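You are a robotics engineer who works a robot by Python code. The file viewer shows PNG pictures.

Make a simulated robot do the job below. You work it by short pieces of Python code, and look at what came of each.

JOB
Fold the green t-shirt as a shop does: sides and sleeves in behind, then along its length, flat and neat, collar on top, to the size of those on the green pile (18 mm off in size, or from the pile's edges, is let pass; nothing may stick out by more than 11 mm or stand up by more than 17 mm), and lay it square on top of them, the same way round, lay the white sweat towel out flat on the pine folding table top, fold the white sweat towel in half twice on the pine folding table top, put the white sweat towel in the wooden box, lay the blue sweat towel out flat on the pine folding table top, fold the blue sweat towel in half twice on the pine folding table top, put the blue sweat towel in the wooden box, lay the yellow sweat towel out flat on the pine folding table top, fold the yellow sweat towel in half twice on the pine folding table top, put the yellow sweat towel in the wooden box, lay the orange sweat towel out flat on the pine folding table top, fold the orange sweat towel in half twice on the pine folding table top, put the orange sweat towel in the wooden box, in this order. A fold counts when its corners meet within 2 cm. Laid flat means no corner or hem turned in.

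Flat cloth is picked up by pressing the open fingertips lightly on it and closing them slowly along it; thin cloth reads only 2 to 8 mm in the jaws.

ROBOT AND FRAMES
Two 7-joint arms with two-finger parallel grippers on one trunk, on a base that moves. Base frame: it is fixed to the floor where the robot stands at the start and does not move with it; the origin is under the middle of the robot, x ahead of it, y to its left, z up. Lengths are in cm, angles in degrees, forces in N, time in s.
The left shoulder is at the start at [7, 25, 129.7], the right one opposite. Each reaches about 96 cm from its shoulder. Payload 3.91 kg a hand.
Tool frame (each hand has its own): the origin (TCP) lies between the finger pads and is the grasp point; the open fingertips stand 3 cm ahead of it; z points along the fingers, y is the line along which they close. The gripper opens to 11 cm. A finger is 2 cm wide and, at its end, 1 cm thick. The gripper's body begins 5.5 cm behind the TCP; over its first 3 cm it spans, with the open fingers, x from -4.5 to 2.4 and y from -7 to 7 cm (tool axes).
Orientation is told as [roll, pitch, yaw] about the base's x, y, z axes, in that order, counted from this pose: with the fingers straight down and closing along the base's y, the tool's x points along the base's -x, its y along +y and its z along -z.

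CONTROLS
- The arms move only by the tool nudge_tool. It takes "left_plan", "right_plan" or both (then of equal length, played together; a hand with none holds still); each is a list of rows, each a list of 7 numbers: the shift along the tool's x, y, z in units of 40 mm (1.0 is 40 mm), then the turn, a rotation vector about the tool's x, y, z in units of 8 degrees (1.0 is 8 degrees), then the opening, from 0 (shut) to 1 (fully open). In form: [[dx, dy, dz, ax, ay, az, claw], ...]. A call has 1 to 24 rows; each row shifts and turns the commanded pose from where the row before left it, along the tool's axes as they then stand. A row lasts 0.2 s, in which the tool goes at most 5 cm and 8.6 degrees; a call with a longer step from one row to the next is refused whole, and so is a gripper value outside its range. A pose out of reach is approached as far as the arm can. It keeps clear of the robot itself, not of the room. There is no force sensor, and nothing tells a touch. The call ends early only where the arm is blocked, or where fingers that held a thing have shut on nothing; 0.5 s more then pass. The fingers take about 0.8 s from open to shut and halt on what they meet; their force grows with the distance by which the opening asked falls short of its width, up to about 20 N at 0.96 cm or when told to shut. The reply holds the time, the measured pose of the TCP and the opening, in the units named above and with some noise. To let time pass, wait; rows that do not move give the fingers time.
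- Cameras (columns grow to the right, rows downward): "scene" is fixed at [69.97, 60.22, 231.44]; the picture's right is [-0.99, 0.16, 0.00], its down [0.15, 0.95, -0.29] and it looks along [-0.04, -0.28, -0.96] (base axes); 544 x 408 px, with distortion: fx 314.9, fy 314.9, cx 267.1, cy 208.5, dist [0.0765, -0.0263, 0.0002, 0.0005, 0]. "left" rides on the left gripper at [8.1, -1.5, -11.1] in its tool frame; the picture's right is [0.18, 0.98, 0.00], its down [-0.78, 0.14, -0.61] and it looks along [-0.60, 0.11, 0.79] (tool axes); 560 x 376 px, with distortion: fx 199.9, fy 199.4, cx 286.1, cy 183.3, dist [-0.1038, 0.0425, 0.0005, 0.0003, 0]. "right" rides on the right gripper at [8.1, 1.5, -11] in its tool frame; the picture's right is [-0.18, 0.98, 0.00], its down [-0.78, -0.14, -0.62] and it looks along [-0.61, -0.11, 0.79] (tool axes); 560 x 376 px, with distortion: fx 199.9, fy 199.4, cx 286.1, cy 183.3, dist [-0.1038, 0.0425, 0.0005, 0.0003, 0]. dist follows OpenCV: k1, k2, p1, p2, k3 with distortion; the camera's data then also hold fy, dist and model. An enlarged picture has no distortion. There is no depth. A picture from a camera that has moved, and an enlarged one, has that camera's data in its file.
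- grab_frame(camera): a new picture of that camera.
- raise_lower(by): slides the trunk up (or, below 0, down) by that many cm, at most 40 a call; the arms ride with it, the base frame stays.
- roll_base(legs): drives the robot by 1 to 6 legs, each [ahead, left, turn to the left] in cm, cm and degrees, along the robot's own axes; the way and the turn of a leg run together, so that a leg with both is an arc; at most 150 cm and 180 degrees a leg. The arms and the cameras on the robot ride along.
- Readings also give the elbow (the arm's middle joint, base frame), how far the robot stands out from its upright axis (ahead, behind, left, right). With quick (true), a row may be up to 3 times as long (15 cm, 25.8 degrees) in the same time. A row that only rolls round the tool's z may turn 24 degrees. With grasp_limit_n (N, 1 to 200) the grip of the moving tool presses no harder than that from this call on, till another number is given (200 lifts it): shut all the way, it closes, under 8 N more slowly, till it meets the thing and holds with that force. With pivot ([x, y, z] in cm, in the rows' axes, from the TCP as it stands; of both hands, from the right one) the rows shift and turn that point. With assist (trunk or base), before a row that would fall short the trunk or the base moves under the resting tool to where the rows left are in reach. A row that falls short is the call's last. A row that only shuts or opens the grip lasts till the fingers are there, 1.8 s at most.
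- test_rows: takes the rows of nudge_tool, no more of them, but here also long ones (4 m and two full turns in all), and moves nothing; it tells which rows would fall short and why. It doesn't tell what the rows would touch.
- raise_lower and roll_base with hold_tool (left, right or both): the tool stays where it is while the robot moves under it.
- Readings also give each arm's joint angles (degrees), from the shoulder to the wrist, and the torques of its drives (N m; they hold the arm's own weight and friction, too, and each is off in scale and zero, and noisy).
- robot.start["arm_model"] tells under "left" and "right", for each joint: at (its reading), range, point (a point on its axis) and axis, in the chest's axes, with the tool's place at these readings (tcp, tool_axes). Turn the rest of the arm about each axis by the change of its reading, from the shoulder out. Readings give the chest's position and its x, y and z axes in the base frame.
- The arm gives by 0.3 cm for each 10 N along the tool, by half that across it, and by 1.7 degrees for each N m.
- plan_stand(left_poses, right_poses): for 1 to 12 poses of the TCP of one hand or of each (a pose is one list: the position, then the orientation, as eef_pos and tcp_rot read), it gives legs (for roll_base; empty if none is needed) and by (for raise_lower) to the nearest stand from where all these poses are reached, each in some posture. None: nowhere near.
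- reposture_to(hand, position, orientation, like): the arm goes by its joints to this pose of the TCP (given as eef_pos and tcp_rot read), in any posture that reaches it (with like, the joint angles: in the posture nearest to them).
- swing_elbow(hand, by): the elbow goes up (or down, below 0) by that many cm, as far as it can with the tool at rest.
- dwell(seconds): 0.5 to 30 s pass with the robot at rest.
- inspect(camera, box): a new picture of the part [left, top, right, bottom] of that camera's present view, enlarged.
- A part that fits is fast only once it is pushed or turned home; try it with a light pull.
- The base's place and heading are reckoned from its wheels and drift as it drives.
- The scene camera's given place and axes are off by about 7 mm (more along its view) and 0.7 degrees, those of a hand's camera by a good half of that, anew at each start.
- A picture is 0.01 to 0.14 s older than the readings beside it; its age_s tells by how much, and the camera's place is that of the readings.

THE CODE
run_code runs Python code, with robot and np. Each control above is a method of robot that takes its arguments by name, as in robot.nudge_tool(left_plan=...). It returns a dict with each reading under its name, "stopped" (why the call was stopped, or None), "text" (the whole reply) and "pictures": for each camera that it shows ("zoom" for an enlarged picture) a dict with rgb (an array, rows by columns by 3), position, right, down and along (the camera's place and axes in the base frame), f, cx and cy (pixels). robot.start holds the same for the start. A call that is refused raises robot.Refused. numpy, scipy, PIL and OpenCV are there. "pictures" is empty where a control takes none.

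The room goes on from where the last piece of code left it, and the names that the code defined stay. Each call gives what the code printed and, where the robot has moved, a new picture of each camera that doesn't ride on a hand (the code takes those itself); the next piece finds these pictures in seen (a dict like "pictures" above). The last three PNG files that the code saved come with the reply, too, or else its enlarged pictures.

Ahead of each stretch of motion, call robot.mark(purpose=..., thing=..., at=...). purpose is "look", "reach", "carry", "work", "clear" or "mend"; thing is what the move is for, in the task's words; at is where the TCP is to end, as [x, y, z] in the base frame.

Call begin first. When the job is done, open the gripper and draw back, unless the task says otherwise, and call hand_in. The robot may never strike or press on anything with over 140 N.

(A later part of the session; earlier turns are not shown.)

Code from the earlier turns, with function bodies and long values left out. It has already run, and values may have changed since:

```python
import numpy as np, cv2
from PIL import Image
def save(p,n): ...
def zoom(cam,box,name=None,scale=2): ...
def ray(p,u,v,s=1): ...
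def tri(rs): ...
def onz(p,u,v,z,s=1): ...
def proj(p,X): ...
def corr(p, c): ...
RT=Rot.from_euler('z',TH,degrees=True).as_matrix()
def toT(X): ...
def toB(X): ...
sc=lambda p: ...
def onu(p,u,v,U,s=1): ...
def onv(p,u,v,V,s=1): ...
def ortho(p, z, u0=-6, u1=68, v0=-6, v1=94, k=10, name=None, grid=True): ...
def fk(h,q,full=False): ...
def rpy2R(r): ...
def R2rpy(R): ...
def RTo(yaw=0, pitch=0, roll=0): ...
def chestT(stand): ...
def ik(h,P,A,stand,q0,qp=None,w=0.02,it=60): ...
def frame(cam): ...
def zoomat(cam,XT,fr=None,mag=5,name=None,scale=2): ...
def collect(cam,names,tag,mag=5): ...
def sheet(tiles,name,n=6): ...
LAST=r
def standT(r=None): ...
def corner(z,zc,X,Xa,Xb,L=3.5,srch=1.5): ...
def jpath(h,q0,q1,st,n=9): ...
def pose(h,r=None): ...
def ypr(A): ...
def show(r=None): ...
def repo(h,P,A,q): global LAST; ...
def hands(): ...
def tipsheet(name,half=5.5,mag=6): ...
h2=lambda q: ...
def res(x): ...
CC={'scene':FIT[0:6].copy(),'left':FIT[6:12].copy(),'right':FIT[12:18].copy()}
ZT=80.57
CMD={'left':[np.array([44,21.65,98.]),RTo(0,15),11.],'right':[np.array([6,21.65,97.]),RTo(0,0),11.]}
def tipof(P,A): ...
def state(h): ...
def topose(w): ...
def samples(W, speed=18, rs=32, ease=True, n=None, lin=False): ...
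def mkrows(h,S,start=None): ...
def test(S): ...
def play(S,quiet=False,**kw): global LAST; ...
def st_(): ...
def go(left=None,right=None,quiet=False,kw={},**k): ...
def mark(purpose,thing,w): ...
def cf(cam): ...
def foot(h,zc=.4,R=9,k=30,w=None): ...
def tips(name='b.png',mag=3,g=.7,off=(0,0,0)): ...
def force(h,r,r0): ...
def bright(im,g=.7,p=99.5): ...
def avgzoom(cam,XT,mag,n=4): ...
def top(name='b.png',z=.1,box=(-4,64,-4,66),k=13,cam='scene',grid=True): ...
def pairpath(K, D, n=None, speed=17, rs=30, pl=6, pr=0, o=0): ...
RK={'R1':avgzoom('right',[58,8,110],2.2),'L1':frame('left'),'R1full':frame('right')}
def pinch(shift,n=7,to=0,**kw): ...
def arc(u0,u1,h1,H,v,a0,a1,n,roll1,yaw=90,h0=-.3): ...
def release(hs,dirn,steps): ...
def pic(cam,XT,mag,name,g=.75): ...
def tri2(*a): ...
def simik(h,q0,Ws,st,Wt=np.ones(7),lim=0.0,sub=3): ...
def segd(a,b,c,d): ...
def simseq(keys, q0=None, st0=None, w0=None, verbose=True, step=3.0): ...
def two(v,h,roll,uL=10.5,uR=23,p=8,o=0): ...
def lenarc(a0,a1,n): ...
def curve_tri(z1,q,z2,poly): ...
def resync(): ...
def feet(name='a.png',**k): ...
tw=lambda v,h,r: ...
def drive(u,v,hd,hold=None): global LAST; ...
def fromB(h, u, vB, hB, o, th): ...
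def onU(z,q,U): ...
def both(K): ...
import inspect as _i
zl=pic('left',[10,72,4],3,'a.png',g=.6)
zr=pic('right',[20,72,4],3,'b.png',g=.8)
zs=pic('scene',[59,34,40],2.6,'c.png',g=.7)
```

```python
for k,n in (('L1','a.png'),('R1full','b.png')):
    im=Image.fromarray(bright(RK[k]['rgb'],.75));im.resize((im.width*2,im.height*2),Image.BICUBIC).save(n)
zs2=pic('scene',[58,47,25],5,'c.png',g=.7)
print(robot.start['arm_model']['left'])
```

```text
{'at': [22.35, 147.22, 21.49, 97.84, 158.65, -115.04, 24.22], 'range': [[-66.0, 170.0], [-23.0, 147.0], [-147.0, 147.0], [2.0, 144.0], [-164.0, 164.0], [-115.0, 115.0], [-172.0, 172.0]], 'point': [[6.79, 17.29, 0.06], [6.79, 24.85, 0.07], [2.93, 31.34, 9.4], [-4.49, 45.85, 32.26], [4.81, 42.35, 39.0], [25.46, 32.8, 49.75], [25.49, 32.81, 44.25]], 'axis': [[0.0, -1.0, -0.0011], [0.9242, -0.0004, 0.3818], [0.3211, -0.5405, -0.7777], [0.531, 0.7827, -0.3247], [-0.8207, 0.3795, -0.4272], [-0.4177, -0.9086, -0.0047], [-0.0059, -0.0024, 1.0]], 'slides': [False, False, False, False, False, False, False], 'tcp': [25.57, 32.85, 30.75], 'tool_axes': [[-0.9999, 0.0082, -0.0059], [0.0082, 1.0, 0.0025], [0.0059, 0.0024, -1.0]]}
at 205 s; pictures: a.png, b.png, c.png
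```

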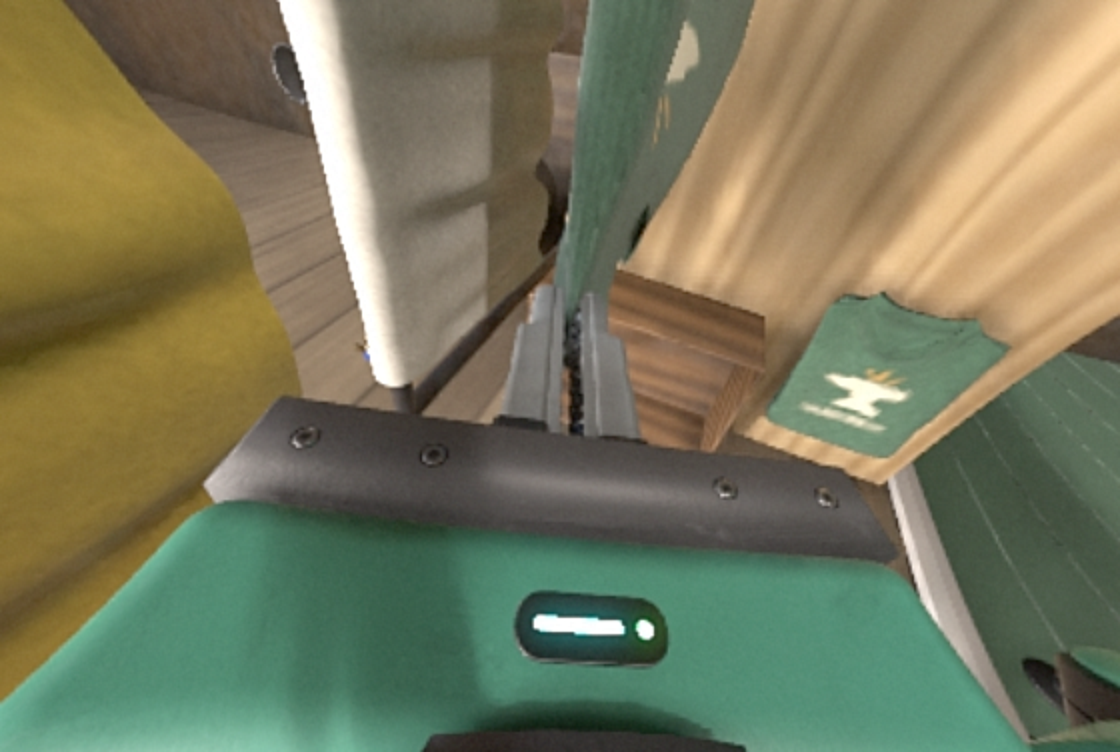

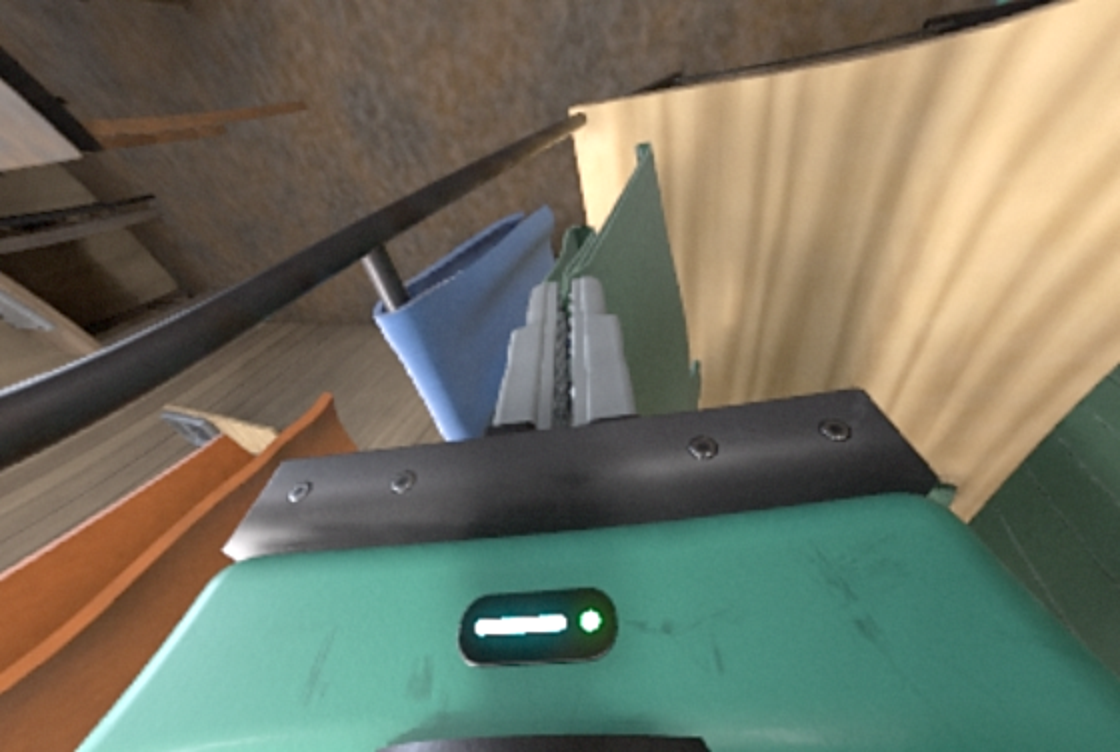

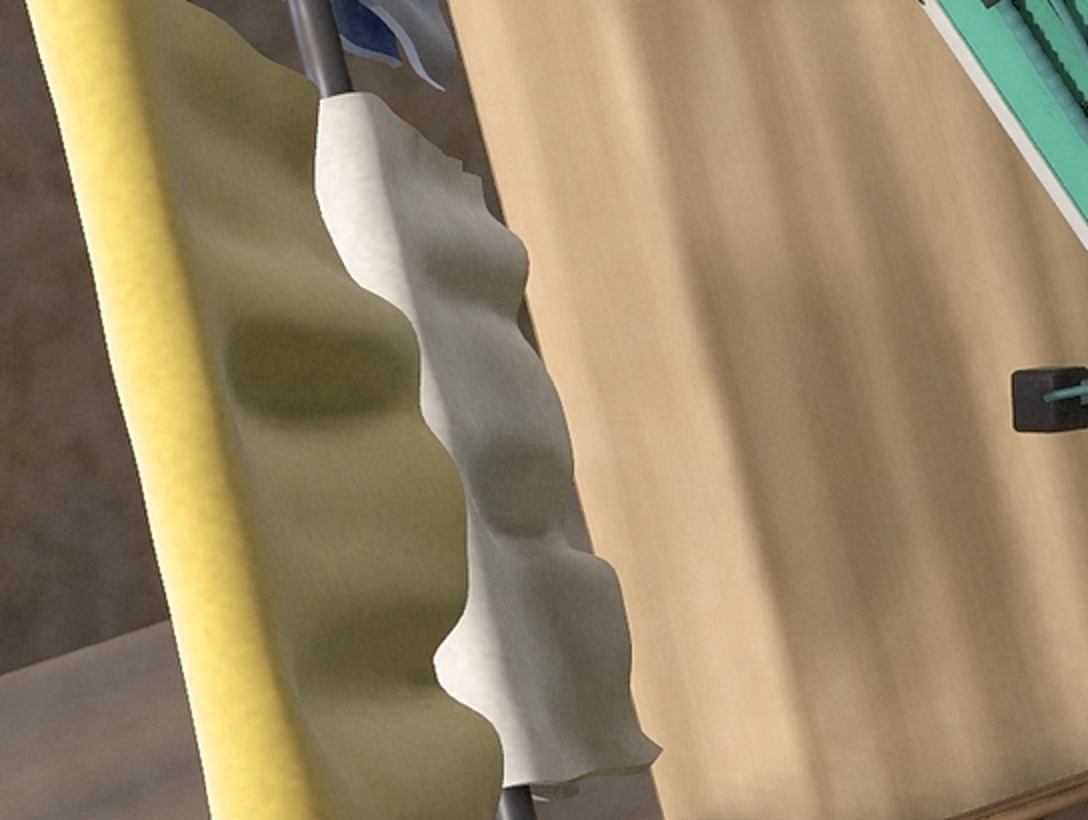

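```python
im=Image.fromarray(bright(RK['R1']['rgb'],.75));im.resize((im.width*2,im.height*2),Image.BICUBIC).save('a.png')
zb=pic('scene',[58,18,25],5,'b.png',g=.7)
for px in [(661,750),(578,790),(482,180),(462,160),(445,90),(400,65),(525,262),(610,560),(570,450),(518,320),(565,538)]:
    print(px,[ (hh,(np.round(onz(zs2,*px,ZT+hh,2),1)[:2]).tolist()) for hh in (8,12,16,20)])
for px in [(322,98),(370,95),(505,786),(530,785)]:
    print(px,[ (hh,(np.round(onz(zs2,*px,ZT+hh,2),1)[:2]).tolist()) for hh in (33,35,37)])
```

```text
(661, 750) [(8, [92.6, 63.6]), (12, [92.0, 63.5]), (16, [91.3, 63.4]), (20, [90.7, 63.3])]
(578, 790) [(8, [96.3, 64.6]), (12, [95.5, 64.5]), (16, [94.8, 64.3]), (20, [94.1, 64.2])]
(482, 180) [(8, [97.5, 38.3]), (12, [96.7, 38.9]), (16, [96.0, 39.5]), (20, [95.2, 40.2])]
(462, 160) [(8, [98.3, 37.3]), (12, [97.5, 37.9]), (16, [96.7, 38.6]), (20, [95.9, 39.2])]
(445, 90) [(8, [98.7, 34.0]), (12, [97.9, 34.8]), (16, [97.1, 35.5]), (20, [96.3, 36.2])]
(400, 65) [(8, [100.6, 32.6]), (12, [99.7, 33.3]), (16, [98.9, 34.1]), (20, [98.0, 34.9])]
(525, 262) [(8, [96.0, 42.2]), (12, [95.3, 42.7]), (16, [94.6, 43.2]), (20, [93.8, 43.8])]
(610, 560) [(8, [93.8, 55.5]), (12, [93.1, 55.6]), (16, [92.5, 55.8]), (20, [91.8, 55.9])]
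(570, 450) [(8, [95.0, 50.6]), (12, [94.3, 50.9]), (16, [93.6, 51.2]), (20, [92.9, 51.4])]
(518, 320) [(8, [96.6, 44.7]), (12, [95.9, 45.1]), (16, [95.1, 45.6]), (20, [94.4, 46.0])]
(565, 538) [(8, [95.6, 54.3]), (12, [94.9, 54.4]), (16, [94.2, 54.6]), (20, [93.5, 54.8])]
(322, 98) [(33, [98.2, 38.1]), (35, [97.7, 38.5]), (37, [97.3, 38.9])]
(370, 95) [(33, [96.5, 38.3]), (35, [96.0, 38.7]), (37, [95.6, 39.1])]
(505, 786) [(33, [94.2, 63.3]), (35, [93.8, 63.2]), (37, [93.4, 63.2])]
(530, 785) [(33, [93.3, 63.4]), (35, [92.9, 63.3]), (37, [92.5, 63.3])]
at 205 s; pictures: a.png, b.png
```

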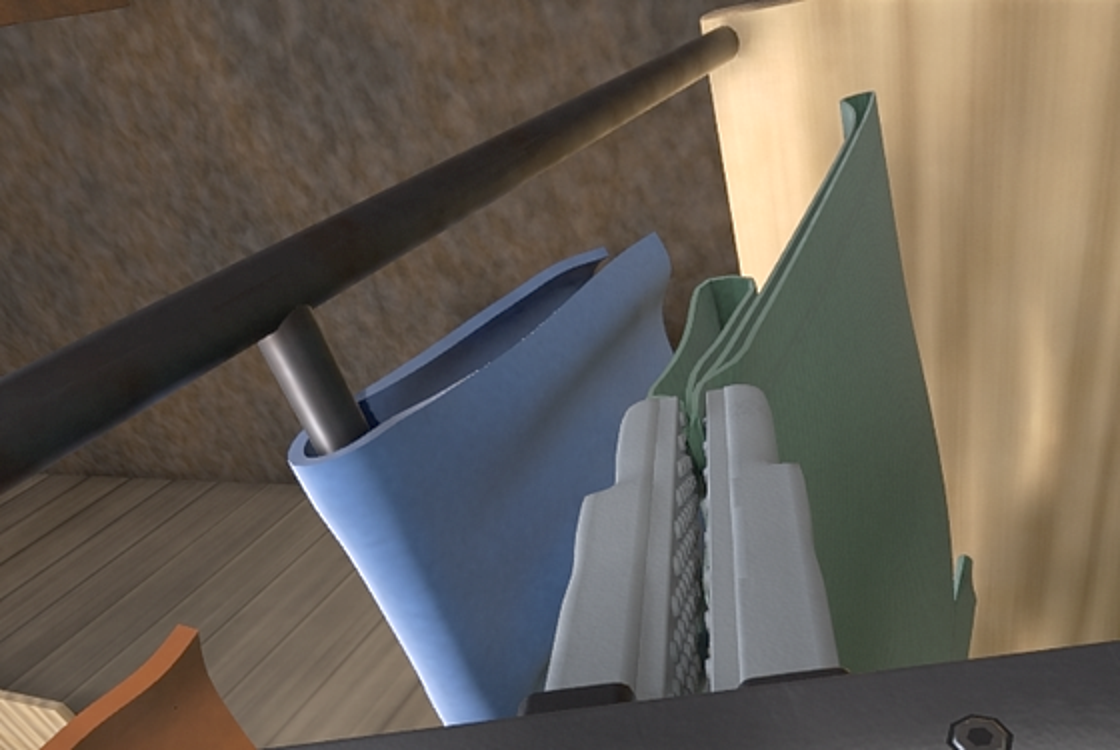

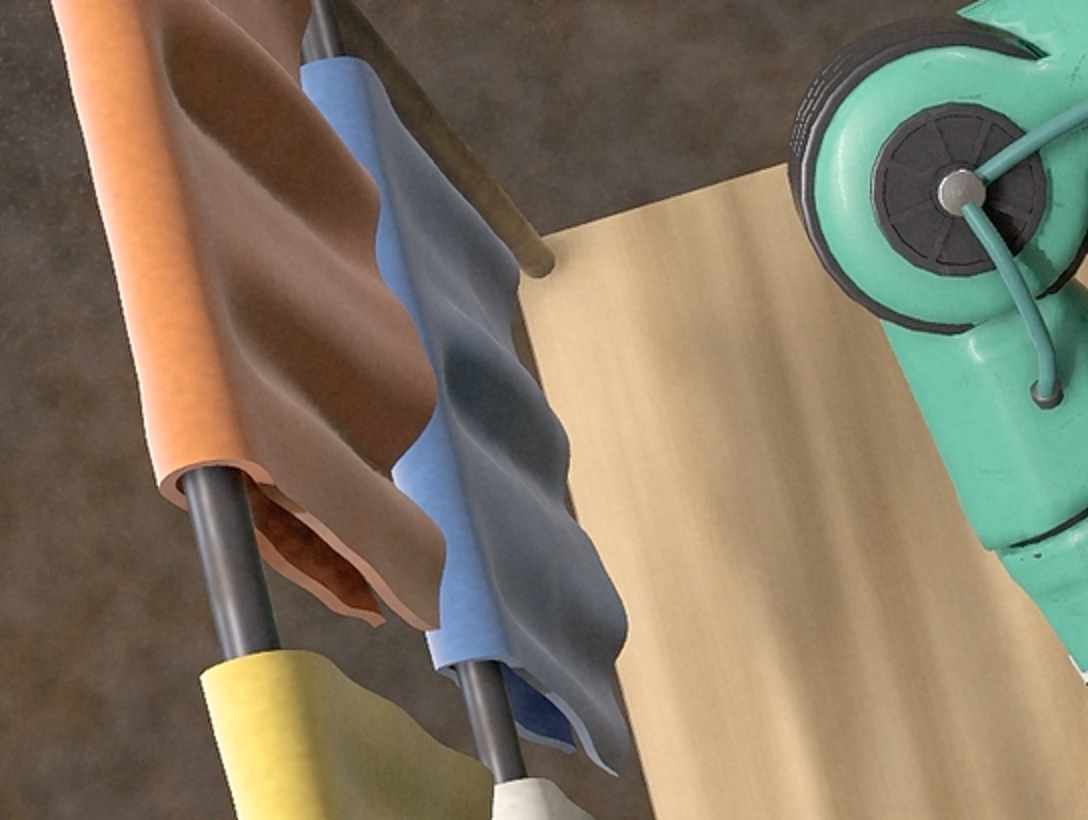

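```python
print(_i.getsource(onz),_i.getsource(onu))
def onh(z,x,y,hh,k=2): return toT(onz(z,x,y,ZT+hh,k))-[0,0,ZT]
def onU(z,x,y,u,k=2): return onu(z,x,y,u,k)-[0,0,ZT]
r1=corr(RK['R1'],CC['right']) if 'corr_done' not in RK['R1'] else RK['R1']
for nm,px in [('blue front',(655,235)),('blue back',(604,250)),('rail',(335,445)),('top',(290,455)),('orange',(190,628)),('post',(730,40))]:
    print(nm,[ onU(r1,*px,u).round(1).tolist() for u in (58,59,60,61,62)])
print(tri2((r1,(655,235)),(zb,(518,268))))
print(tri2((r1,(290,455)),(zb,(303,66))))
for px in [(661,750),(578,790),(482,180),(462,160),(445,90),(400,65),(525,262),(610,560),(570,450),(518,320),(565,538)]:
    print(px,[ onh(zs2,*px,hh).round(1)[:2].tolist() for hh in (8,12,16,20)])
for px in [(322,98),(370,95),(505,786),(530,785)]:
    print(px,[ onh(zs2,*px,hh).round(1)[:2].tolist() for hh in (33,35,37)])
```

```text
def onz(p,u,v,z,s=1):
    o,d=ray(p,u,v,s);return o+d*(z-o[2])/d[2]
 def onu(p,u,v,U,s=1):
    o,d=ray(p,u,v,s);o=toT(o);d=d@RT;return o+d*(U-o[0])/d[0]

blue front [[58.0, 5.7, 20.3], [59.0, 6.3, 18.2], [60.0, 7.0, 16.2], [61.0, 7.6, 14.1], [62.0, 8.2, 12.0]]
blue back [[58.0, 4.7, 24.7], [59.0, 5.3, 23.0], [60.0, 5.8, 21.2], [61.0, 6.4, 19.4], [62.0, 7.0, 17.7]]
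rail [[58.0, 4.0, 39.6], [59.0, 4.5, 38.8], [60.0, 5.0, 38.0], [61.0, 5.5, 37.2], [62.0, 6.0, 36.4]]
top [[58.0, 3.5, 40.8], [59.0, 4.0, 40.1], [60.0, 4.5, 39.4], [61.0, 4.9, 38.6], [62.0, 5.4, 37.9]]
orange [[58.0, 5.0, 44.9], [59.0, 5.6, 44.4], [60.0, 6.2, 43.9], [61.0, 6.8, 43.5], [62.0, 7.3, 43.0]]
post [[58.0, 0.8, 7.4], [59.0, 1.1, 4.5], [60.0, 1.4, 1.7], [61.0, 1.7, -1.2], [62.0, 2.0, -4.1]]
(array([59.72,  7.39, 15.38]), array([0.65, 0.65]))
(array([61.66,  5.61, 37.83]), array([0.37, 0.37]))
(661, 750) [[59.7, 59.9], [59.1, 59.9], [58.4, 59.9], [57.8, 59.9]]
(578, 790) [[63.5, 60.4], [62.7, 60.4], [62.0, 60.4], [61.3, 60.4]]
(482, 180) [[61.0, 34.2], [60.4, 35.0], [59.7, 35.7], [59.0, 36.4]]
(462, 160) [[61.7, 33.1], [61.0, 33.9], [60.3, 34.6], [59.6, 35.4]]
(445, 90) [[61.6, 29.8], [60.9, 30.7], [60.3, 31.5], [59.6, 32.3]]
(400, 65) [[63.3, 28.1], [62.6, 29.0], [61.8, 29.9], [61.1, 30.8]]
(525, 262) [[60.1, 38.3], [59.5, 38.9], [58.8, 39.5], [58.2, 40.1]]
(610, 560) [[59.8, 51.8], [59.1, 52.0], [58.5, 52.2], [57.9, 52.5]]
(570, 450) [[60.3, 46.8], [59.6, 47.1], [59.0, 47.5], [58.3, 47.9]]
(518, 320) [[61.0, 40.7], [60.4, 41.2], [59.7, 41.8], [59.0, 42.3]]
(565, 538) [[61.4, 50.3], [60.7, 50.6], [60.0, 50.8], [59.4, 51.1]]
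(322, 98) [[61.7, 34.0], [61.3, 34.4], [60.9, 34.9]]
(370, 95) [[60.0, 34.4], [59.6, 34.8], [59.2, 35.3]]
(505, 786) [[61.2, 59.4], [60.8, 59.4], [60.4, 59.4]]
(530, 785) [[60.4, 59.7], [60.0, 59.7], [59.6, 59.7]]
at 205 s; pictures: none, as the robot has not moved
```

```python
print(standT(), CC)
```

```text
(np.float64(-25.390729771087337), np.float64(21.896331694866593), 58.239999999999995, 129.55) {'scene': array([-0.01,  0.05, -0.24, -0.06,  0.35,  0.72]), 'left': array([ 0.12,  0.17, -0.04,  0.26,  0.14, -0.39]), 'right': array([-0.06,  0.16,  0.07, -0.45,  0.36,  0.13])}
at 205 s; pictures: none, as the robot has not moved
```

```python
def rideT(w,s0,s1):
    a=np.radians(s1[2]-s0[2]);R=np.array([[np.cos(a),-np.sin(a)],[np.sin(a),np.cos(a)]]);w=np.array(w,float)
    w[:2]=R@(w[:2]-np.array(s0[:2]))+np.array(s1[:2]);w[3]+=s1[2]-s0[2];w[2]+=s1[3]-s0[3];return w
s0=standT();s1=(-26,22,0,129.5)
wl=rideT(state('left'),s0,s1);wr=rideT(state('right'),s0,s1);print(wl.round(1),wr.round(1))
w0={'left':wl,'right':wr}
print('A+')
KA=[('up',[25,40,25,30,-10,0,3],[35,5,22,170,-25,0,3],None),('mid',[38,58,25,100,-40,0,3],[45,18,22,205,-50,0,3],None),('pre',[50,68,21,135,-62,0,3],[52,27,21,225,-62,0,3],None),('grasp',[59.5,58.2,16.8,135,-62,0,3],[61,36.3,16.8,225,-62,0,3],None),
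('pull',[42,58,40,145,-50,10,0],[42,36,40,215,-50,-10,0],None),('off',[42,57,64,150,-45,15,0],[42,35,64,210,-45,-15,0],None),('hang',[50,45,48,165,-25,30,0],[50,23,48,195,-25,-30,0],None),('half',[28,45,24,175,0,38,0],[28,23,24,185,0,-38,0],None),('end',[6,45,1,180,15,40,0],[6,23,1,180,15,-40,0],None)]
simseq(KA,st0=s1,w0=w0)
print('B')
KB=[('up',[25,40,25,-50,25,0,3],[35,5,22,90,25,0,3],None),('mid',[38,58,25,-45,45,0,3],[45,18,22,60,50,0,3],None),('pre',[50,68,21,-45,62,0,3],[52,27,21,45,62,0,3],None),('grasp',[59.5,58.2,16.8,-45,62,0,3],[61,36.3,16.8,45,62,0,3],None),
('pull',[42,58,40,-35,50,-10,0],[42,36,40,35,50,10,0],None),('off',[42,57,64,-30,45,-15,0],[42,35,64,30,45,15,0],None),('hang',[50,45,48,-15,25,-30,0],[50,23,48,15,25,30,0],None),('half',[28,45,24,-5,0,-38,0],[28,23,24,5,0,38,0],None),('end',[6,45,1,0,-15,-40,0],[6,23,1,0,-15,40,0],None)]
simseq(KB,st0=s1,w0=w0);
```

```text
[ 18.1  19.4   8.9 -55.2  10.    0.    4.6] [  29.6   -8.7    8.9 -235.2    3.     0.     5.2]
A+
up       err  0.0 gap  30 Lelv  74 L [ 85  46 -88 111  97 -89  94] [ 10  74 127] R [ 105   36 -120  113   66  -65  -86] [ 14 -25 137]
mid      err  0.0 gap  37 Lelv  82 L [ 75  64 -80  84 121 -69 111] [  0  82 125] R [  97   27 -119  101   33  -41  -95] [ 18 -20 133]
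pre      err  0.0 gap  63 Lelv  82 L [ 60  61 -70  64 142 -43 103] [  0  81 120] R [  88   20 -114   80   20  -14 -100] [ 20 -15 127]
grasp    err  0.0 gap  49 Lelv  79 L [ 64  41 -72  46 138 -42 102] [ 10  72 117] R [  84   -6 -130   39   31    5  -94] [ 21   3 124]
pull     err  0.0 gap  47 Lelv  84 L [ 95  71 -89  95 116 -50 157] [ -4  84 131] R [ 135   -5 -143   93   61   -1  -81] [ 11   1 157]
off      err  0.9 gap  47 Lelv  84 L [122  58 -92  77 123 -76 168] [  1  80 142] R [ 129   11 -103   74  118  -51 -153] [ 13  -9 154]
hang     err  0.0 gap  46 Lelv  79 L [ 125   35 -131   66  155  -62  169] [ 10  69 148] R [ 111   19 -103   65  128  -59 -162] [ 17 -14 143]
half     err  2.8 gap  47 Lelv  77 L [ 120   51 -147  103  158  -45  172] [  5  77 141] R [ 103   30 -119  105  123  -34 -133] [ 16 -22 137]
end      err  3.4 gap  50 Lelv  81 L [  86   59 -147  114  147  -22  172] [  3  81 127] R [  76   28 -131  115   62  -14  -79] [ 16 -21 119]
B
up       err  0.0 gap  37 Lelv  80 L [ 89  60 -96 127  77 -61  20] [  3  80 129] R [  96   46 -109   97  111  -57  -48] [ 11 -30 132]
mid      err  0.0 gap  55 Lelv  85 L [ 81  74 -92 102 104 -38 -27] [ -6  85 128] R [  91   34 -111   91  100  -20  -11] [ 15 -24 130]
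pre      err  0.0 gap  67 Lelv  85 L [ 63  61 -75  64 145 -43 -79] [  0  81 121] R [ 76  22 -95  80  41 -20  42] [ 18 -17 120]
grasp    err  0.3 gap  49 Lelv  79 L [ 66  42 -77  46 143 -41 -79] [ 10  72 117] R [  87   -9 -140   39   63    7   63] [ 21   4 126]
pull     err  0.0 gap  47 Lelv  84 L [100  71 -96  95 119 -48 -24] [ -4  84 132] R [ 110   14 -109   93   73  -34   57] [ 18 -11 143]
off      err  0.0 gap  47 Lelv  84 L [121  58 -90  77 122 -77 -11] [  1  80 141] R [123  11 -94  74 109 -56  30] [ 15  -9 151]
hang     err  0.0 gap  46 Lelv  79 L [107  41 -96  67 126 -72   2] [ 11  72 139] R [106  19 -94  65 119 -63  21] [ 18 -15 140]
half     err  0.0 gap  47 Lelv  81 L [  95   63 -108  106  124  -56   23] [  1  81 131] R [  95   33 -108  105  112  -41   54] [ 16 -24 132]
end      err  0.0 gap  49 Lelv  83 L [  70   67 -123  115  115  -31   20] [ -3  83 123] R [  72   31 -126  115   66  -18   95] [ 15 -22 118]
at 205 s; pictures: none, as the robot has not moved
```

```python
mark('reach','white sweat towel',[58,59,17,-45,62,0,3])
drive(-25,17,0)
print(state('left').round(1),state('right').round(1))
KB=[('way',[39,56,22,-30,55,0,3],[41,20,21,42,55,0,3],None),('pre',[52,66,20,-45,62,0,3],[54,28,20,45,62,0,3],None),('grasp',[59.5,58.2,16.8,-43,62,0,3],[61,36.3,16.8,45,62,0,3],None),
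('pull',[44,58,36,-35,52,-8,0],[44,36,36,35,52,8,0],None),('off',[42,57,62,-30,45,-15,0],[42,35,62,30,45,15,0],None),('hang',[50,43,47,-15,25,-30,0],[50,21,47,15,25,30,0],None),('half',[28,43,24,-5,0,-38,0],[28,21,24,5,0,38,0],None),('end',[6,43,1,0,-15,-40,0],[6,21,1,0,-15,40,0],None)]
simseq(KB);
```

```text
stopped None [-25.2  16.9   0.4 129.6]
t 208.0 chest z 129.55
  left tip [19.36 14.75  9.01] err [ 19.58 -42.8    0.01] [-54.2  10.    0. ] open 4.53 q [  76   20 -104  113   63  -71   44] el [ 19  54 120] tq [17.7 -1.1 11.1  3.6 -0.2  0.2  0.1]
  right tip [ 31.24 -13.1    9.04] err [  1.17 -66.24   0.04] [125.6   3.   -0.2] open 5.21 q [  92   51 -121  100   89  -60  -77] el [  9 -38 130] tq [20.1  0.2  9.4  0.2  0.1  0.  -0. ]
[ 19.4  14.7   9.  -54.2  10.    0.    4.6] [ 31.2 -13.1   9.  125.6   3.   -0.2   5.2]
way      err  0.0 gap  37 Lelv  80 L [  80   78 -100  106   83  -16   -2] [ -8  80 127] R [ 75  31 -95 104  30 -40  57] [ 17 -27 120]
pre      err  0.0 gap  59 Lelv  80 L [ 65  58 -76  54 149 -48 -84] [  3  75 120] R [ 77  14 -98  72  38 -19  49] [ 21 -16 120]
grasp    err  1.1 gap  49 Lelv  73 L [ 66  43 -78  42 147 -44 -83] [ 10  68 118] R [  82  -11 -128   36   61    0   54] [ 21   1 123]
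pull     err  0.0 gap  47 Lelv  79 L [ 95  72 -96  90 123 -45 -36] [ -4  79 131] R [ 102    7 -105   87   60  -38   63] [ 22 -11 137]
off      err  0.0 gap  47 Lelv  79 L [119  61 -89  75 123 -79 -17] [  0  76 140] R [119   6 -89  72 100 -58  36] [ 17 -10 149]
hang     err  0.0 gap  46 Lelv  75 L [107  44 -96  67 127 -73   0] [ 11  68 138] R [103  18 -89  67 112 -63  26] [ 20 -18 138]
half     err  0.0 gap  47 Lelv  78 L [  94   66 -107  105  125  -59   20] [  0  78 131] R [  90   31 -102  105  105  -44   61] [ 18 -27 129]
end      err  0.0 gap  49 Lelv  79 L [  69   71 -123  114  118  -34   14] [ -5  79 123] R [  65   30 -118  115   62  -25   96] [ 14 -26 114]
at 208 s; pictures: scene
```

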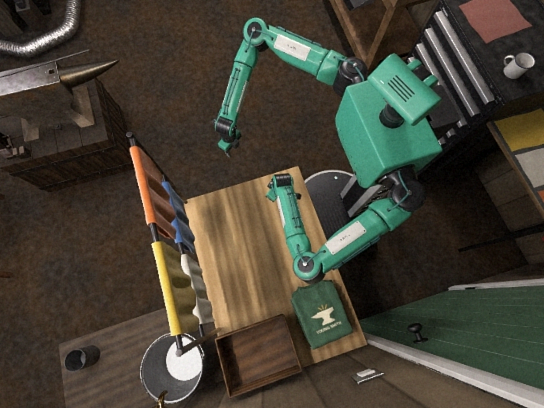

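```python
def swung(h,q,w,st,by):
    c,Rc=chestT(st);q=np.array(q,float);z0=(Rc@fk(h,q,True)[2][3]+c)[2]
    for i in range(400):
        p,a,pts,ax=fk(h,q,True);z=(Rc@pts[3]+c)[2]
        if abs(z-z0-by)<.3:break
        J=np.vstack([np.cross(ax,p-pts).T,ax.T*20]);n=np.linalg.svd(J)[2][-1]
        dz=(fk(h,q+n*.1,True)[2][3]-pts[3])[2];q=q+n*np.sign(dz)*np.sign(z0+by-z)*.7
        q=simik(h,q,[w],st)[0][0]
    return q
for by in (-12,-20):
    ql=swung('left',LAST['left_joint angles'],state('left'),standT(),by);print(by,ql.round())
    simseq(KB,q0={'left':ql})
```

```text
-12 [ 55.  21. -82. 112.  52. -88.  32.]
way      err  0.0 gap  37 Lelv  80 L [ 47  76 -62 106  81 -24  -5] [-10  80 123] R [ 75  31 -95 104  30 -40  57] [ 17 -27 120]
pre      err  0.0 gap  59 Lelv  80 L [ 52  54 -49  54 127 -54 -76] [  2  73 115] R [ 77  14 -98  72  38 -19  49] [ 21 -16 120]
grasp    err  1.1 gap  49 Lelv  72 L [ 57  40 -52  42 122 -49 -75] [  9  67 114] R [  82  -11 -128   36   61    0   54] [ 21   1 123]
pull     err  0.0 gap  47 Lelv  79 L [ 68  70 -60  90 111 -53 -30] [ -4  79 125] R [ 102    7 -105   87   60  -38   63] [ 22 -11 137]
off      err  0.0 gap  47 Lelv  79 L [ 98  58 -57  75 108 -89 -12] [  4  75 134] R [119   6 -89  72 100 -58  36] [ 17 -10 149]
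hang     err  0.0 gap  46 Lelv  74 L [ 90  42 -65  67 107 -85   6] [ 13  67 131] R [103  18 -89  67 112 -63  26] [ 20 -18 138]
half     err  0.0 gap  47 Lelv  78 L [ 66  66 -71 105 113 -70  26] [ -1  78 123] R [  90   31 -102  105  105  -44   61] [ 18 -27 129]
end      err  0.0 gap  49 Lelv  80 L [ 39  73 -86 114 108 -44  20] [-10  80 119] R [  65   30 -118  115   62  -25   96] [ 14 -26 114]
-20 [  39.   17.  -65.  112.   41. -100.   21.]
way      err  0.0 gap  37 Lelv  78 L [ 18  66 -24 106  76 -38 -10] [-11  78 114] R [ 75  31 -95 104  30 -40  57] [ 17 -27 120]
pre      err  0.0 gap  59 Lelv  77 L [ 43  47 -23  54 106 -63 -71] [  2  70 110] R [ 77  14 -98  72  38 -19  49] [ 21 -16 120]
grasp    err  1.1 gap  48 Lelv  69 L [ 51  35 -28  42 100 -57 -72] [  9  64 110] R [  82  -11 -128   36   61    0   54] [ 21   1 123]
pull     err  0.0 gap  47 Lelv  77 L [ 47  62 -29  90  97 -65 -26] [ -3  77 118] R [ 102    7 -105   87   60  -38   63] [ 22 -11 137]
off      err  0.0 gap  47 Lelv  77 L [ 86  52 -34  75  96 -99 -10] [  8  73 130] R [119   6 -89  72 100 -58  36] [ 17 -10 149]
hang     err  0.0 gap  46 Lelv  72 L [ 80  36 -44  67  92 -95   7] [ 15  65 126] R [103  18 -89  67 112 -63  26] [ 20 -18 138]
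half     err  0.0 gap  47 Lelv  75 L [ 44  59 -42 105 103 -82  31] [ -2  75 115] R [  90   31 -102  105  105  -44   61] [ 18 -27 129]
end      err  0.0 gap  49 Lelv  79 L [  9  70 -51 114  99 -54  24] [-15  79 115] R [  65   30 -118  115   62  -25   96] [ 14 -26 114]
at 208 s; pictures: none, as the robot has not moved
```

```python
s0=standT();s1=(s0[0],s0[1],s0[2],123.)
KB=[('way',[46,46,22,-35,50,0,3],[42,20,21,42,55,0,3],None),('pre',[55,63,19.5,-42,62,0,3],[55,29,20,42,62,0,3],None),('grasp',[59.5,58.2,16.8,-40,62,0,3],[61,36.3,16.8,42,62,0,3],None),
('pull',[49,58,36,-35,52,-8,0],[49,36,36,35,52,8,0],None),('off',[46,55,64,-28,45,-15,0],[46,33,64,28,45,15,0],None),('hang',[51,36,47,-15,25,-30,0],[51,14,47,15,25,30,0],None),('half',[29,36,24,-5,0,-38,0],[29,14,24,5,0,38,0],None),('end',[7,36,1,0,-15,-40,0],[7,14,1,0,-15,40,0],None)]
simseq(KB,st0=s1,step=2);
simseq(KB,st0=s0,step=2);
```

```text
way      err  0.0 gap  36 Lelv  77 L [ 81  63 -88 100  82 -35   4] [  2  77 120] R [  87   31 -100  106   39  -39   60] [ 18 -27 121]
pre      err  0.0 gap  49 Lelv  77 L [ 66  56 -67  59 133 -46 -68] [  4  74 114] R [  85   13 -100   73   41  -24   54] [ 22 -15 119]
grasp    err  0.0 gap  47 Lelv  73 L [ 67  48 -69  53 130 -41 -66] [  8  70 113] R [  86   -7 -115   43   74  -10   34] [ 22  -2 119]
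pull     err  0.0 gap  47 Lelv  77 L [ 89  64 -78  79 117 -56 -32] [  1  77 123] R [ 108    5 -106   76   80  -35   46] [ 21  -9 135]
off      err  0.0 gap  46 Lelv  77 L [117  48 -76  57 115 -89 -14] [  7  70 137] R [124   1 -89  53 110 -65  24] [ 16  -7 145]
hang     err  0.0 gap  46 Lelv  70 L [105  35 -82  62 118 -80   9] [ 15  63 132] R [108  22 -89  62 119 -70  20] [ 18 -21 135]
half     err  0.0 gap  47 Lelv  75 L [ 89  60 -91 108 119 -64  35] [  4  75 123] R [  97   41 -100  108  115  -51   53] [ 14 -33 126]
end      err  0.0 gap  49 Lelv  79 L [  65   69 -108  124  103  -39   39] [ -4  79 116] R [  75   42 -121  125   75  -25   85] [ 12 -33 114]
way      err  0.0 gap  36 Lelv  76 L [ 79  61 -95  98  78 -27   5] [  2  76 125] R [ 75  31 -95 103  31 -39  56] [ 17 -27 120]
pre      err  0.0 gap  49 Lelv  76 L [ 60  53 -67  54 137 -45 -76] [  4  73 118] R [ 75  12 -95  69  35 -23  50] [ 21 -14 119]
grasp    err  0.2 gap  47 Lelv  72 L [ 62  44 -68  46 136 -41 -76] [  9  69 116] R [  82  -11 -125   35   85   -3   30] [ 21   1 123]
pull     err  0.0 gap  47 Lelv  77 L [ 84  65 -81  80 119 -50 -36] [  0  77 128] R [ 105    4 -111   77   72  -30   54] [ 21  -9 139]
off      err  0.0 gap  46 Lelv  77 L [113  54 -79  68 116 -82 -14] [  5  73 140] R [121   5 -93  64 107 -58  29] [ 17 -10 150]
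hang     err  0.0 gap  46 Lelv  73 L [101  38 -86  68 118 -73   8] [ 14  65 136] R [105  25 -93  68 118 -64  20] [ 18 -23 139]
half     err  0.0 gap  47 Lelv  75 L [ 85  59 -96 106 117 -58  31] [  4  75 128] R [  93   40 -106  107  112  -44   50] [ 15 -32 131]
end      err  0.0 gap  49 Lelv  77 L [  60   64 -112  116  105  -33   32] [ -2  77 120] R [  71   38 -125  117   74  -19   81] [ 13 -31 118]
at 208 s; pictures: none, as the robot has not moved
```

```python
S=samples({'left':[[35,30,16,-45,32,0,3.5],[45,47,21,-33,54,0,3]],'right':[[37,4,16,80,30,0,4],[43,21,21,40,56,0,3]]},speed=20,rs=36)
print(test(S));play(S)
hands()
```

```text
left 17 rows, max step 3.1 3.8
right 17 rows, max step 2.7 7.0
every row is in reach
t 212.5 chest z 129.35
  left tip [45.03 46.93 21.1 ] err [ 0.03 -0.06  0.1 ] [-33.1  54.    0. ] open 2.93 q [ 76  64 -93 101  69 -22  13] el [  0  77 124] tq [16.1  3.3 11.6  2.  -0.1  1.   0.1]
  right tip [42.9  20.97 21.01] err [-0.09 -0.04  0.  ] [40.3 56.1 -0.2] open 2.93 q [ 74  29 -93 102  28 -41  58] el [ 17 -26 120] tq [22.2  0.5 11.4  2.3 -0.4  0.4  0. ]
at 213 s; pictures: scene, left.png, right.png
```

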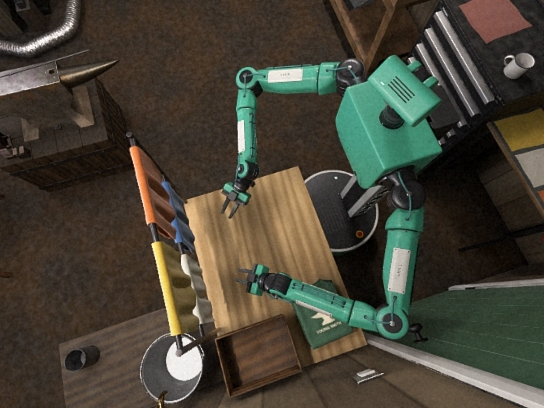

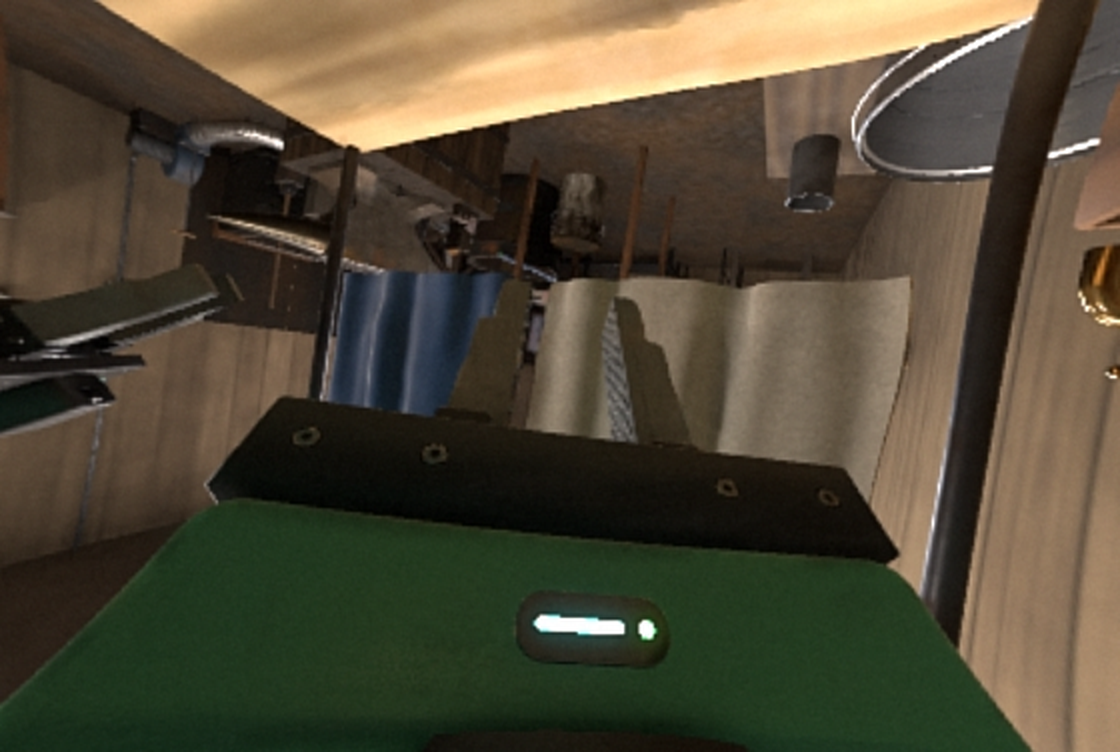

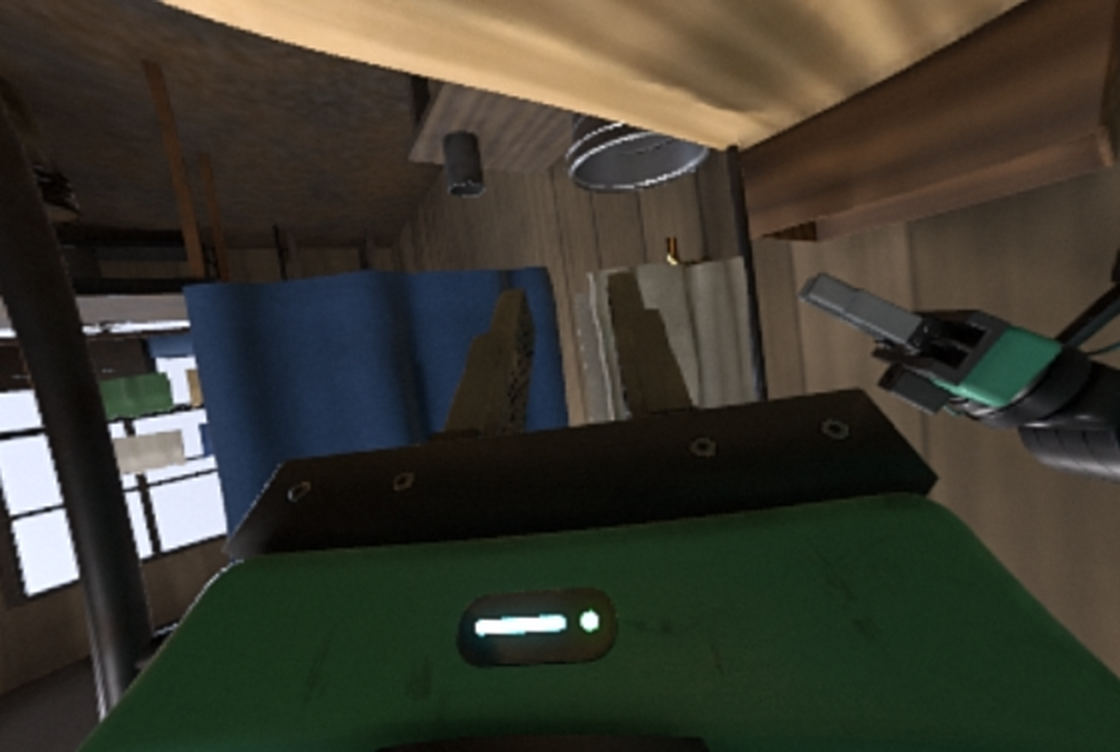

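```python
def flip(z):
    z=dict(z);H,W=z['rgb'].shape[:2];z['rgb']=z['rgb'][::-1,::-1].copy();z['right']=-np.array(z['right']);z['down']=-np.array(z['down']);z['cx']=W-1-z['cx'];z['cy']=H-1-z['cy'];return z
def shot(cam,XT,mag,g=.65,n=3):
    z=corr(avgzoom(cam,[XT[0],XT[1],ZT+XT[2]],mag,n),CC[cam])
    if cam!='scene' and z['down'][2]>0: z=flip(z)
    z['show']=bright(z['rgb'],g);return z
def quad(zs,name,marks=None):
    # up to 4 pictures (560x376 each) on one sheet; pixel = sheet pixel minus tile origin
    im=np.zeros((376*((len(zs)+1)//2),1120,3),np.uint8)
    for i,z in enumerate(zs):
        a=np.ascontiguousarray(z['show'][:376,:560]).copy()
        for X in (marks or []):
            q=proj(z,toB([X[0],X[1],ZT+X[2]]))[0];cv2.circle(a,(int(round(q[0])),int(round(q[1]))),2,(255,0,0),-1)
        im[376*(i//2):376*(i//2)+a.shape[0],560*(i%2):560*(i%2)+a.shape[1]]=a
    Image.fromarray(im).save(name);return zs
def qray(zs,x,y): return ray(zs[(y//376)*2+x//560],x%560,y%376,1)
def qtri(*a):
    X,e=tri([qray(zs,*q) for zs,q in a]);return (toT(X)-[0,0,ZT]).round(2),np.round(e,2)
Q1=quad([shot('left',[58.5,59.9,18],5),shot('left',[60.3,34.6,18],6),shot('right',[58.5,59.9,18],6),shot('right',[60.3,34.6,18],6)],'a.png')
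Q2=quad([shot('left',[60,18,18],4),shot('right',[60,7,18],4),shot('right',[60,31,18],5),shot('scene',[60,34,18],6)],'b.png')
```

```text
at 213 s; pictures: a.png, b.png
```

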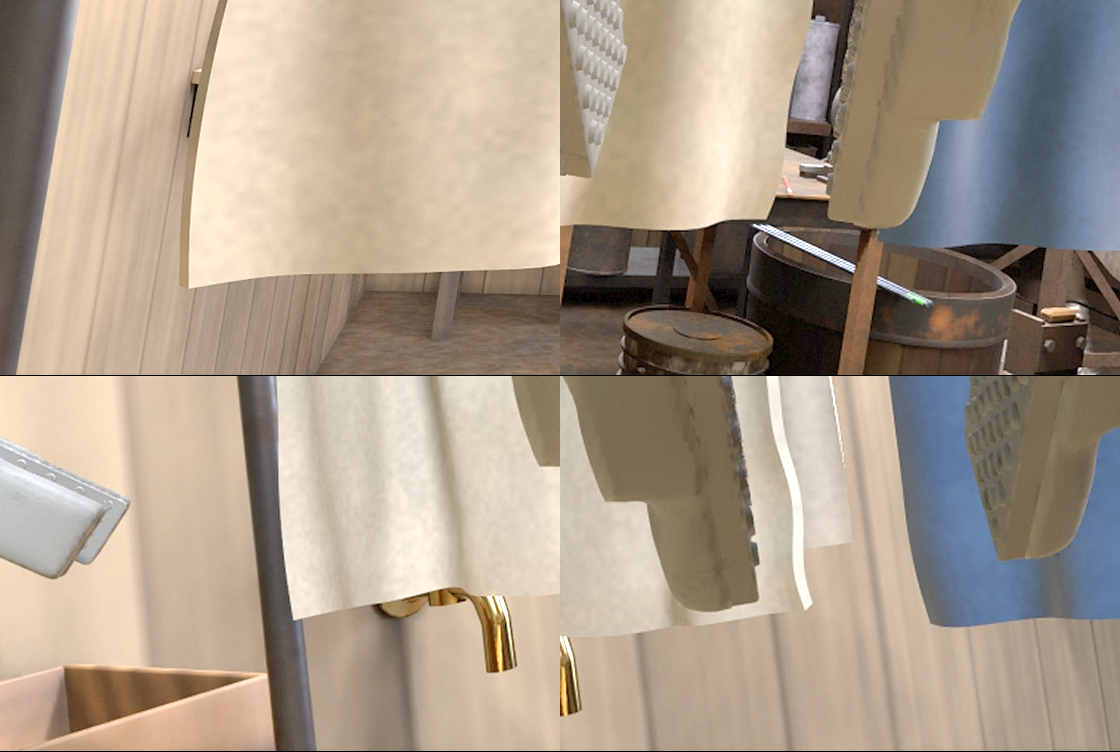

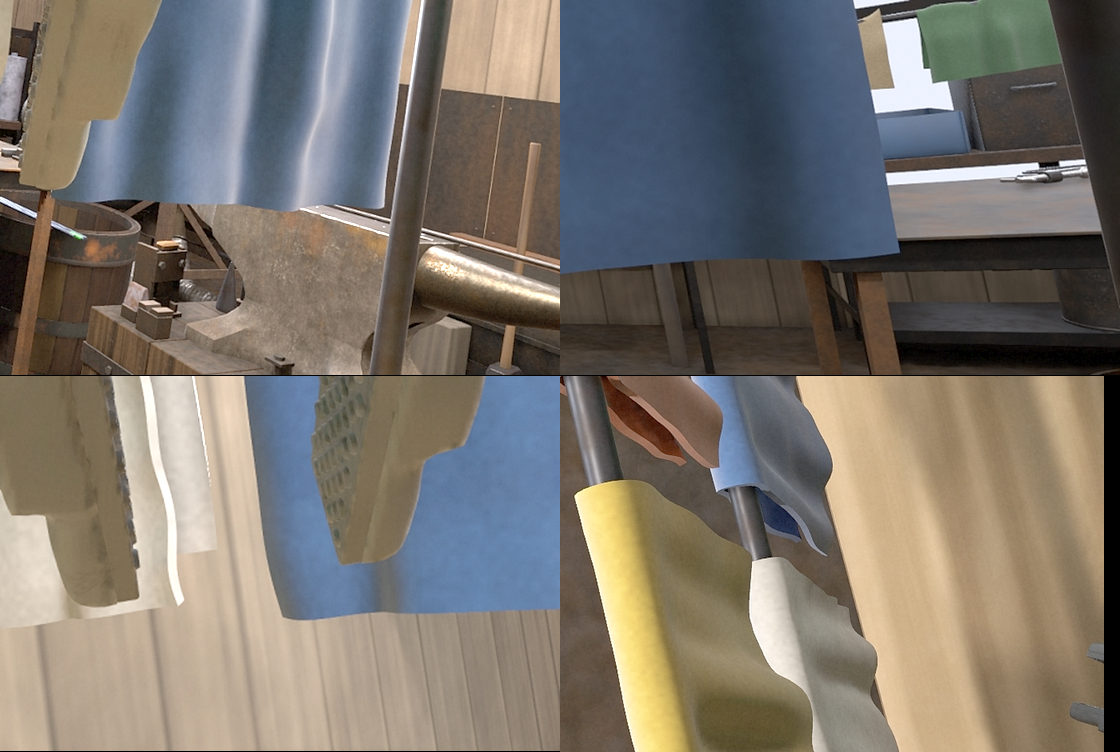

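```python
print('white L',qtri((Q1,(188,289)),(Q1,(294,619))))
print('white R',qtri((Q1,(767,219)),(Q1,(805,608))))
print('white R +scene',qtri((Q2,(848,606)),(Q1,(805,608))),qtri((Q2,(836,596)),(Q1,(805,608))))
print('blue R',qtri((Q2,(384,208)),(Q2,(900,253))))
print('blue L',qtri((Q2,(287,619)),(Q2,(826,555))))
def qU(zs,x,y,u):
    o,d=qray(zs,x,y);o=toT(o);d=d@RT;return (o+d*(u-o[0])/d[0]-[0,0,ZT]).round(2)
def qV(zs,x,y,v):
    o,d=qray(zs,x,y);o=toT(o);d=d@RT;return (o+d*(v-o[1])/d[1]-[0,0,ZT]).round(2)
for px in [(851,543),(842,460),(810,608),(798,560),(797,500),(775,420)]:
    print(px,[qV(Q1,*px,v).tolist() for v in (34,34.5,35,35.5)])
for px in [(188,289),(189,220),(200,120),(222,10)]:
    print(px,[qV(Q1,*px,v).tolist() for v in (59.5,60,60.3)])
print([toT(z['position']).round(1) for z in Q1])
```

```text
white L (array([59.51, 61.54, 14.95]), array([0.05, 0.05]))
white R (array([60.69, 36.42, 16.44]), array([0.19, 0.19]))
white R +scene (array([59.6 , 35.55, 16.47]), array([0.03, 0.03])) (array([59.84, 35.06, 16.63]), array([0.57, 0.57]))
blue R (array([60.37,  6.21, 16.24]), array([0.34, 0.34]))
blue L (array([60.42, 31.32, 15.56]), array([0.07, 0.07]))
(851, 543) [[60.44, 34.0, 18.32], [61.13, 34.5, 18.23], [61.82, 35.0, 18.14], [62.5, 35.5, 18.05]]
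(842, 460) [[60.62, 34.0, 20.99], [61.31, 34.5, 20.96], [62.0, 35.0, 20.93], [62.69, 35.5, 20.9]]
(810, 608) [[57.87, 34.0, 16.79], [58.49, 34.5, 16.67], [59.12, 35.0, 16.55], [59.75, 35.5, 16.42]]
(798, 560) [[57.62, 34.0, 18.3], [58.25, 34.5, 18.21], [58.87, 35.0, 18.12], [59.49, 35.5, 18.03]]
(797, 500) [[57.99, 34.0, 20.06], [58.62, 34.5, 20.01], [59.26, 35.0, 19.96], [59.89, 35.5, 19.91]]
(775, 420) [[57.49, 34.0, 22.58], [58.11, 34.5, 22.59], [58.73, 35.0, 22.59], [59.35, 35.5, 22.6]]
(188, 289) [[51.02, 59.5, 17.35], [53.11, 60.0, 16.77], [54.36, 60.3, 16.43]]
(189, 220) [[50.43, 59.5, 18.68], [52.46, 60.0, 18.25], [53.67, 60.3, 17.98]]
(200, 120) [[50.11, 59.5, 20.43], [52.11, 60.0, 20.17], [53.3, 60.3, 20.02]]
(222, 10) [[50.28, 59.5, 22.29], [52.29, 60.0, 22.23], [53.5, 60.3, 22.19]]
[array([ 30.7,  54.6, 103.5]), array([ 30.7,  54.6, 103.5]), array([ 29.8,  11.6, 102.9]), array([ 29.8,  11.6, 102.9])]
at 213 s; pictures: none, as the robot has not moved
```

```python
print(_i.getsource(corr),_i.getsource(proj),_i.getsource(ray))
def fpts(h):
    P,A=pose(h);o=LAST[h+'_gripper opening'] if h+'_gripper opening' in LAST else CMD[h][2]
    return [P+A@np.array([x,sg*(o/2+.3+y),3])-[0,0,ZT] for sg in(-1,1) for x in(-1,1) for y in (0,)]
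print([k for k in LAST.keys()])
Q3=quad([shot('scene',state('left')[:3],12),shot('scene',state('right')[:3],12)],'a.png',marks=fpts('left')+fpts('right'))
```

```text
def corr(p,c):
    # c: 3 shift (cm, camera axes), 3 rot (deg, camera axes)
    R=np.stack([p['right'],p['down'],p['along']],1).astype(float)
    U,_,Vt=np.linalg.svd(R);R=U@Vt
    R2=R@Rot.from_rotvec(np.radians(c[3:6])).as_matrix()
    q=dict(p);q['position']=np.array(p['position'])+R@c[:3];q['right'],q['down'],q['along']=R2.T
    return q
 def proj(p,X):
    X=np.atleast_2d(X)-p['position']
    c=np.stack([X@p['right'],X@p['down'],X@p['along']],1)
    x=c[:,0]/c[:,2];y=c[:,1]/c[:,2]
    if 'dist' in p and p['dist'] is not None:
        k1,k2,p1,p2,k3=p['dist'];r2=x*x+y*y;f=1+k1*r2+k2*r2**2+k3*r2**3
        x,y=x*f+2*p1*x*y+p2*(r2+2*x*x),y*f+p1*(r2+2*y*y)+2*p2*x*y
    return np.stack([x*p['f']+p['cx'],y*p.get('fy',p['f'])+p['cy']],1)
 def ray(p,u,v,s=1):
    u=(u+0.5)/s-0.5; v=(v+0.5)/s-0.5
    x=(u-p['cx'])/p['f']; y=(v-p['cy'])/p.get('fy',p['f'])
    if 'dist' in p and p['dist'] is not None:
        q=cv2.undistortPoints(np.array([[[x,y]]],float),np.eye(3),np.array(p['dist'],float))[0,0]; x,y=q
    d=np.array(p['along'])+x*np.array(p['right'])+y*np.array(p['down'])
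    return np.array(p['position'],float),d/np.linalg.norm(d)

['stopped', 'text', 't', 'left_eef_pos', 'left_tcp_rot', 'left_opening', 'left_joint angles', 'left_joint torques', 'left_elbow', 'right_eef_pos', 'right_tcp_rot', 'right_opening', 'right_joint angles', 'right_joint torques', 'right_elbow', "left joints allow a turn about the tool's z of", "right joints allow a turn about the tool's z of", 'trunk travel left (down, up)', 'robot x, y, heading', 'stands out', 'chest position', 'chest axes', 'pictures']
at 213 s; pictures: a.png
```

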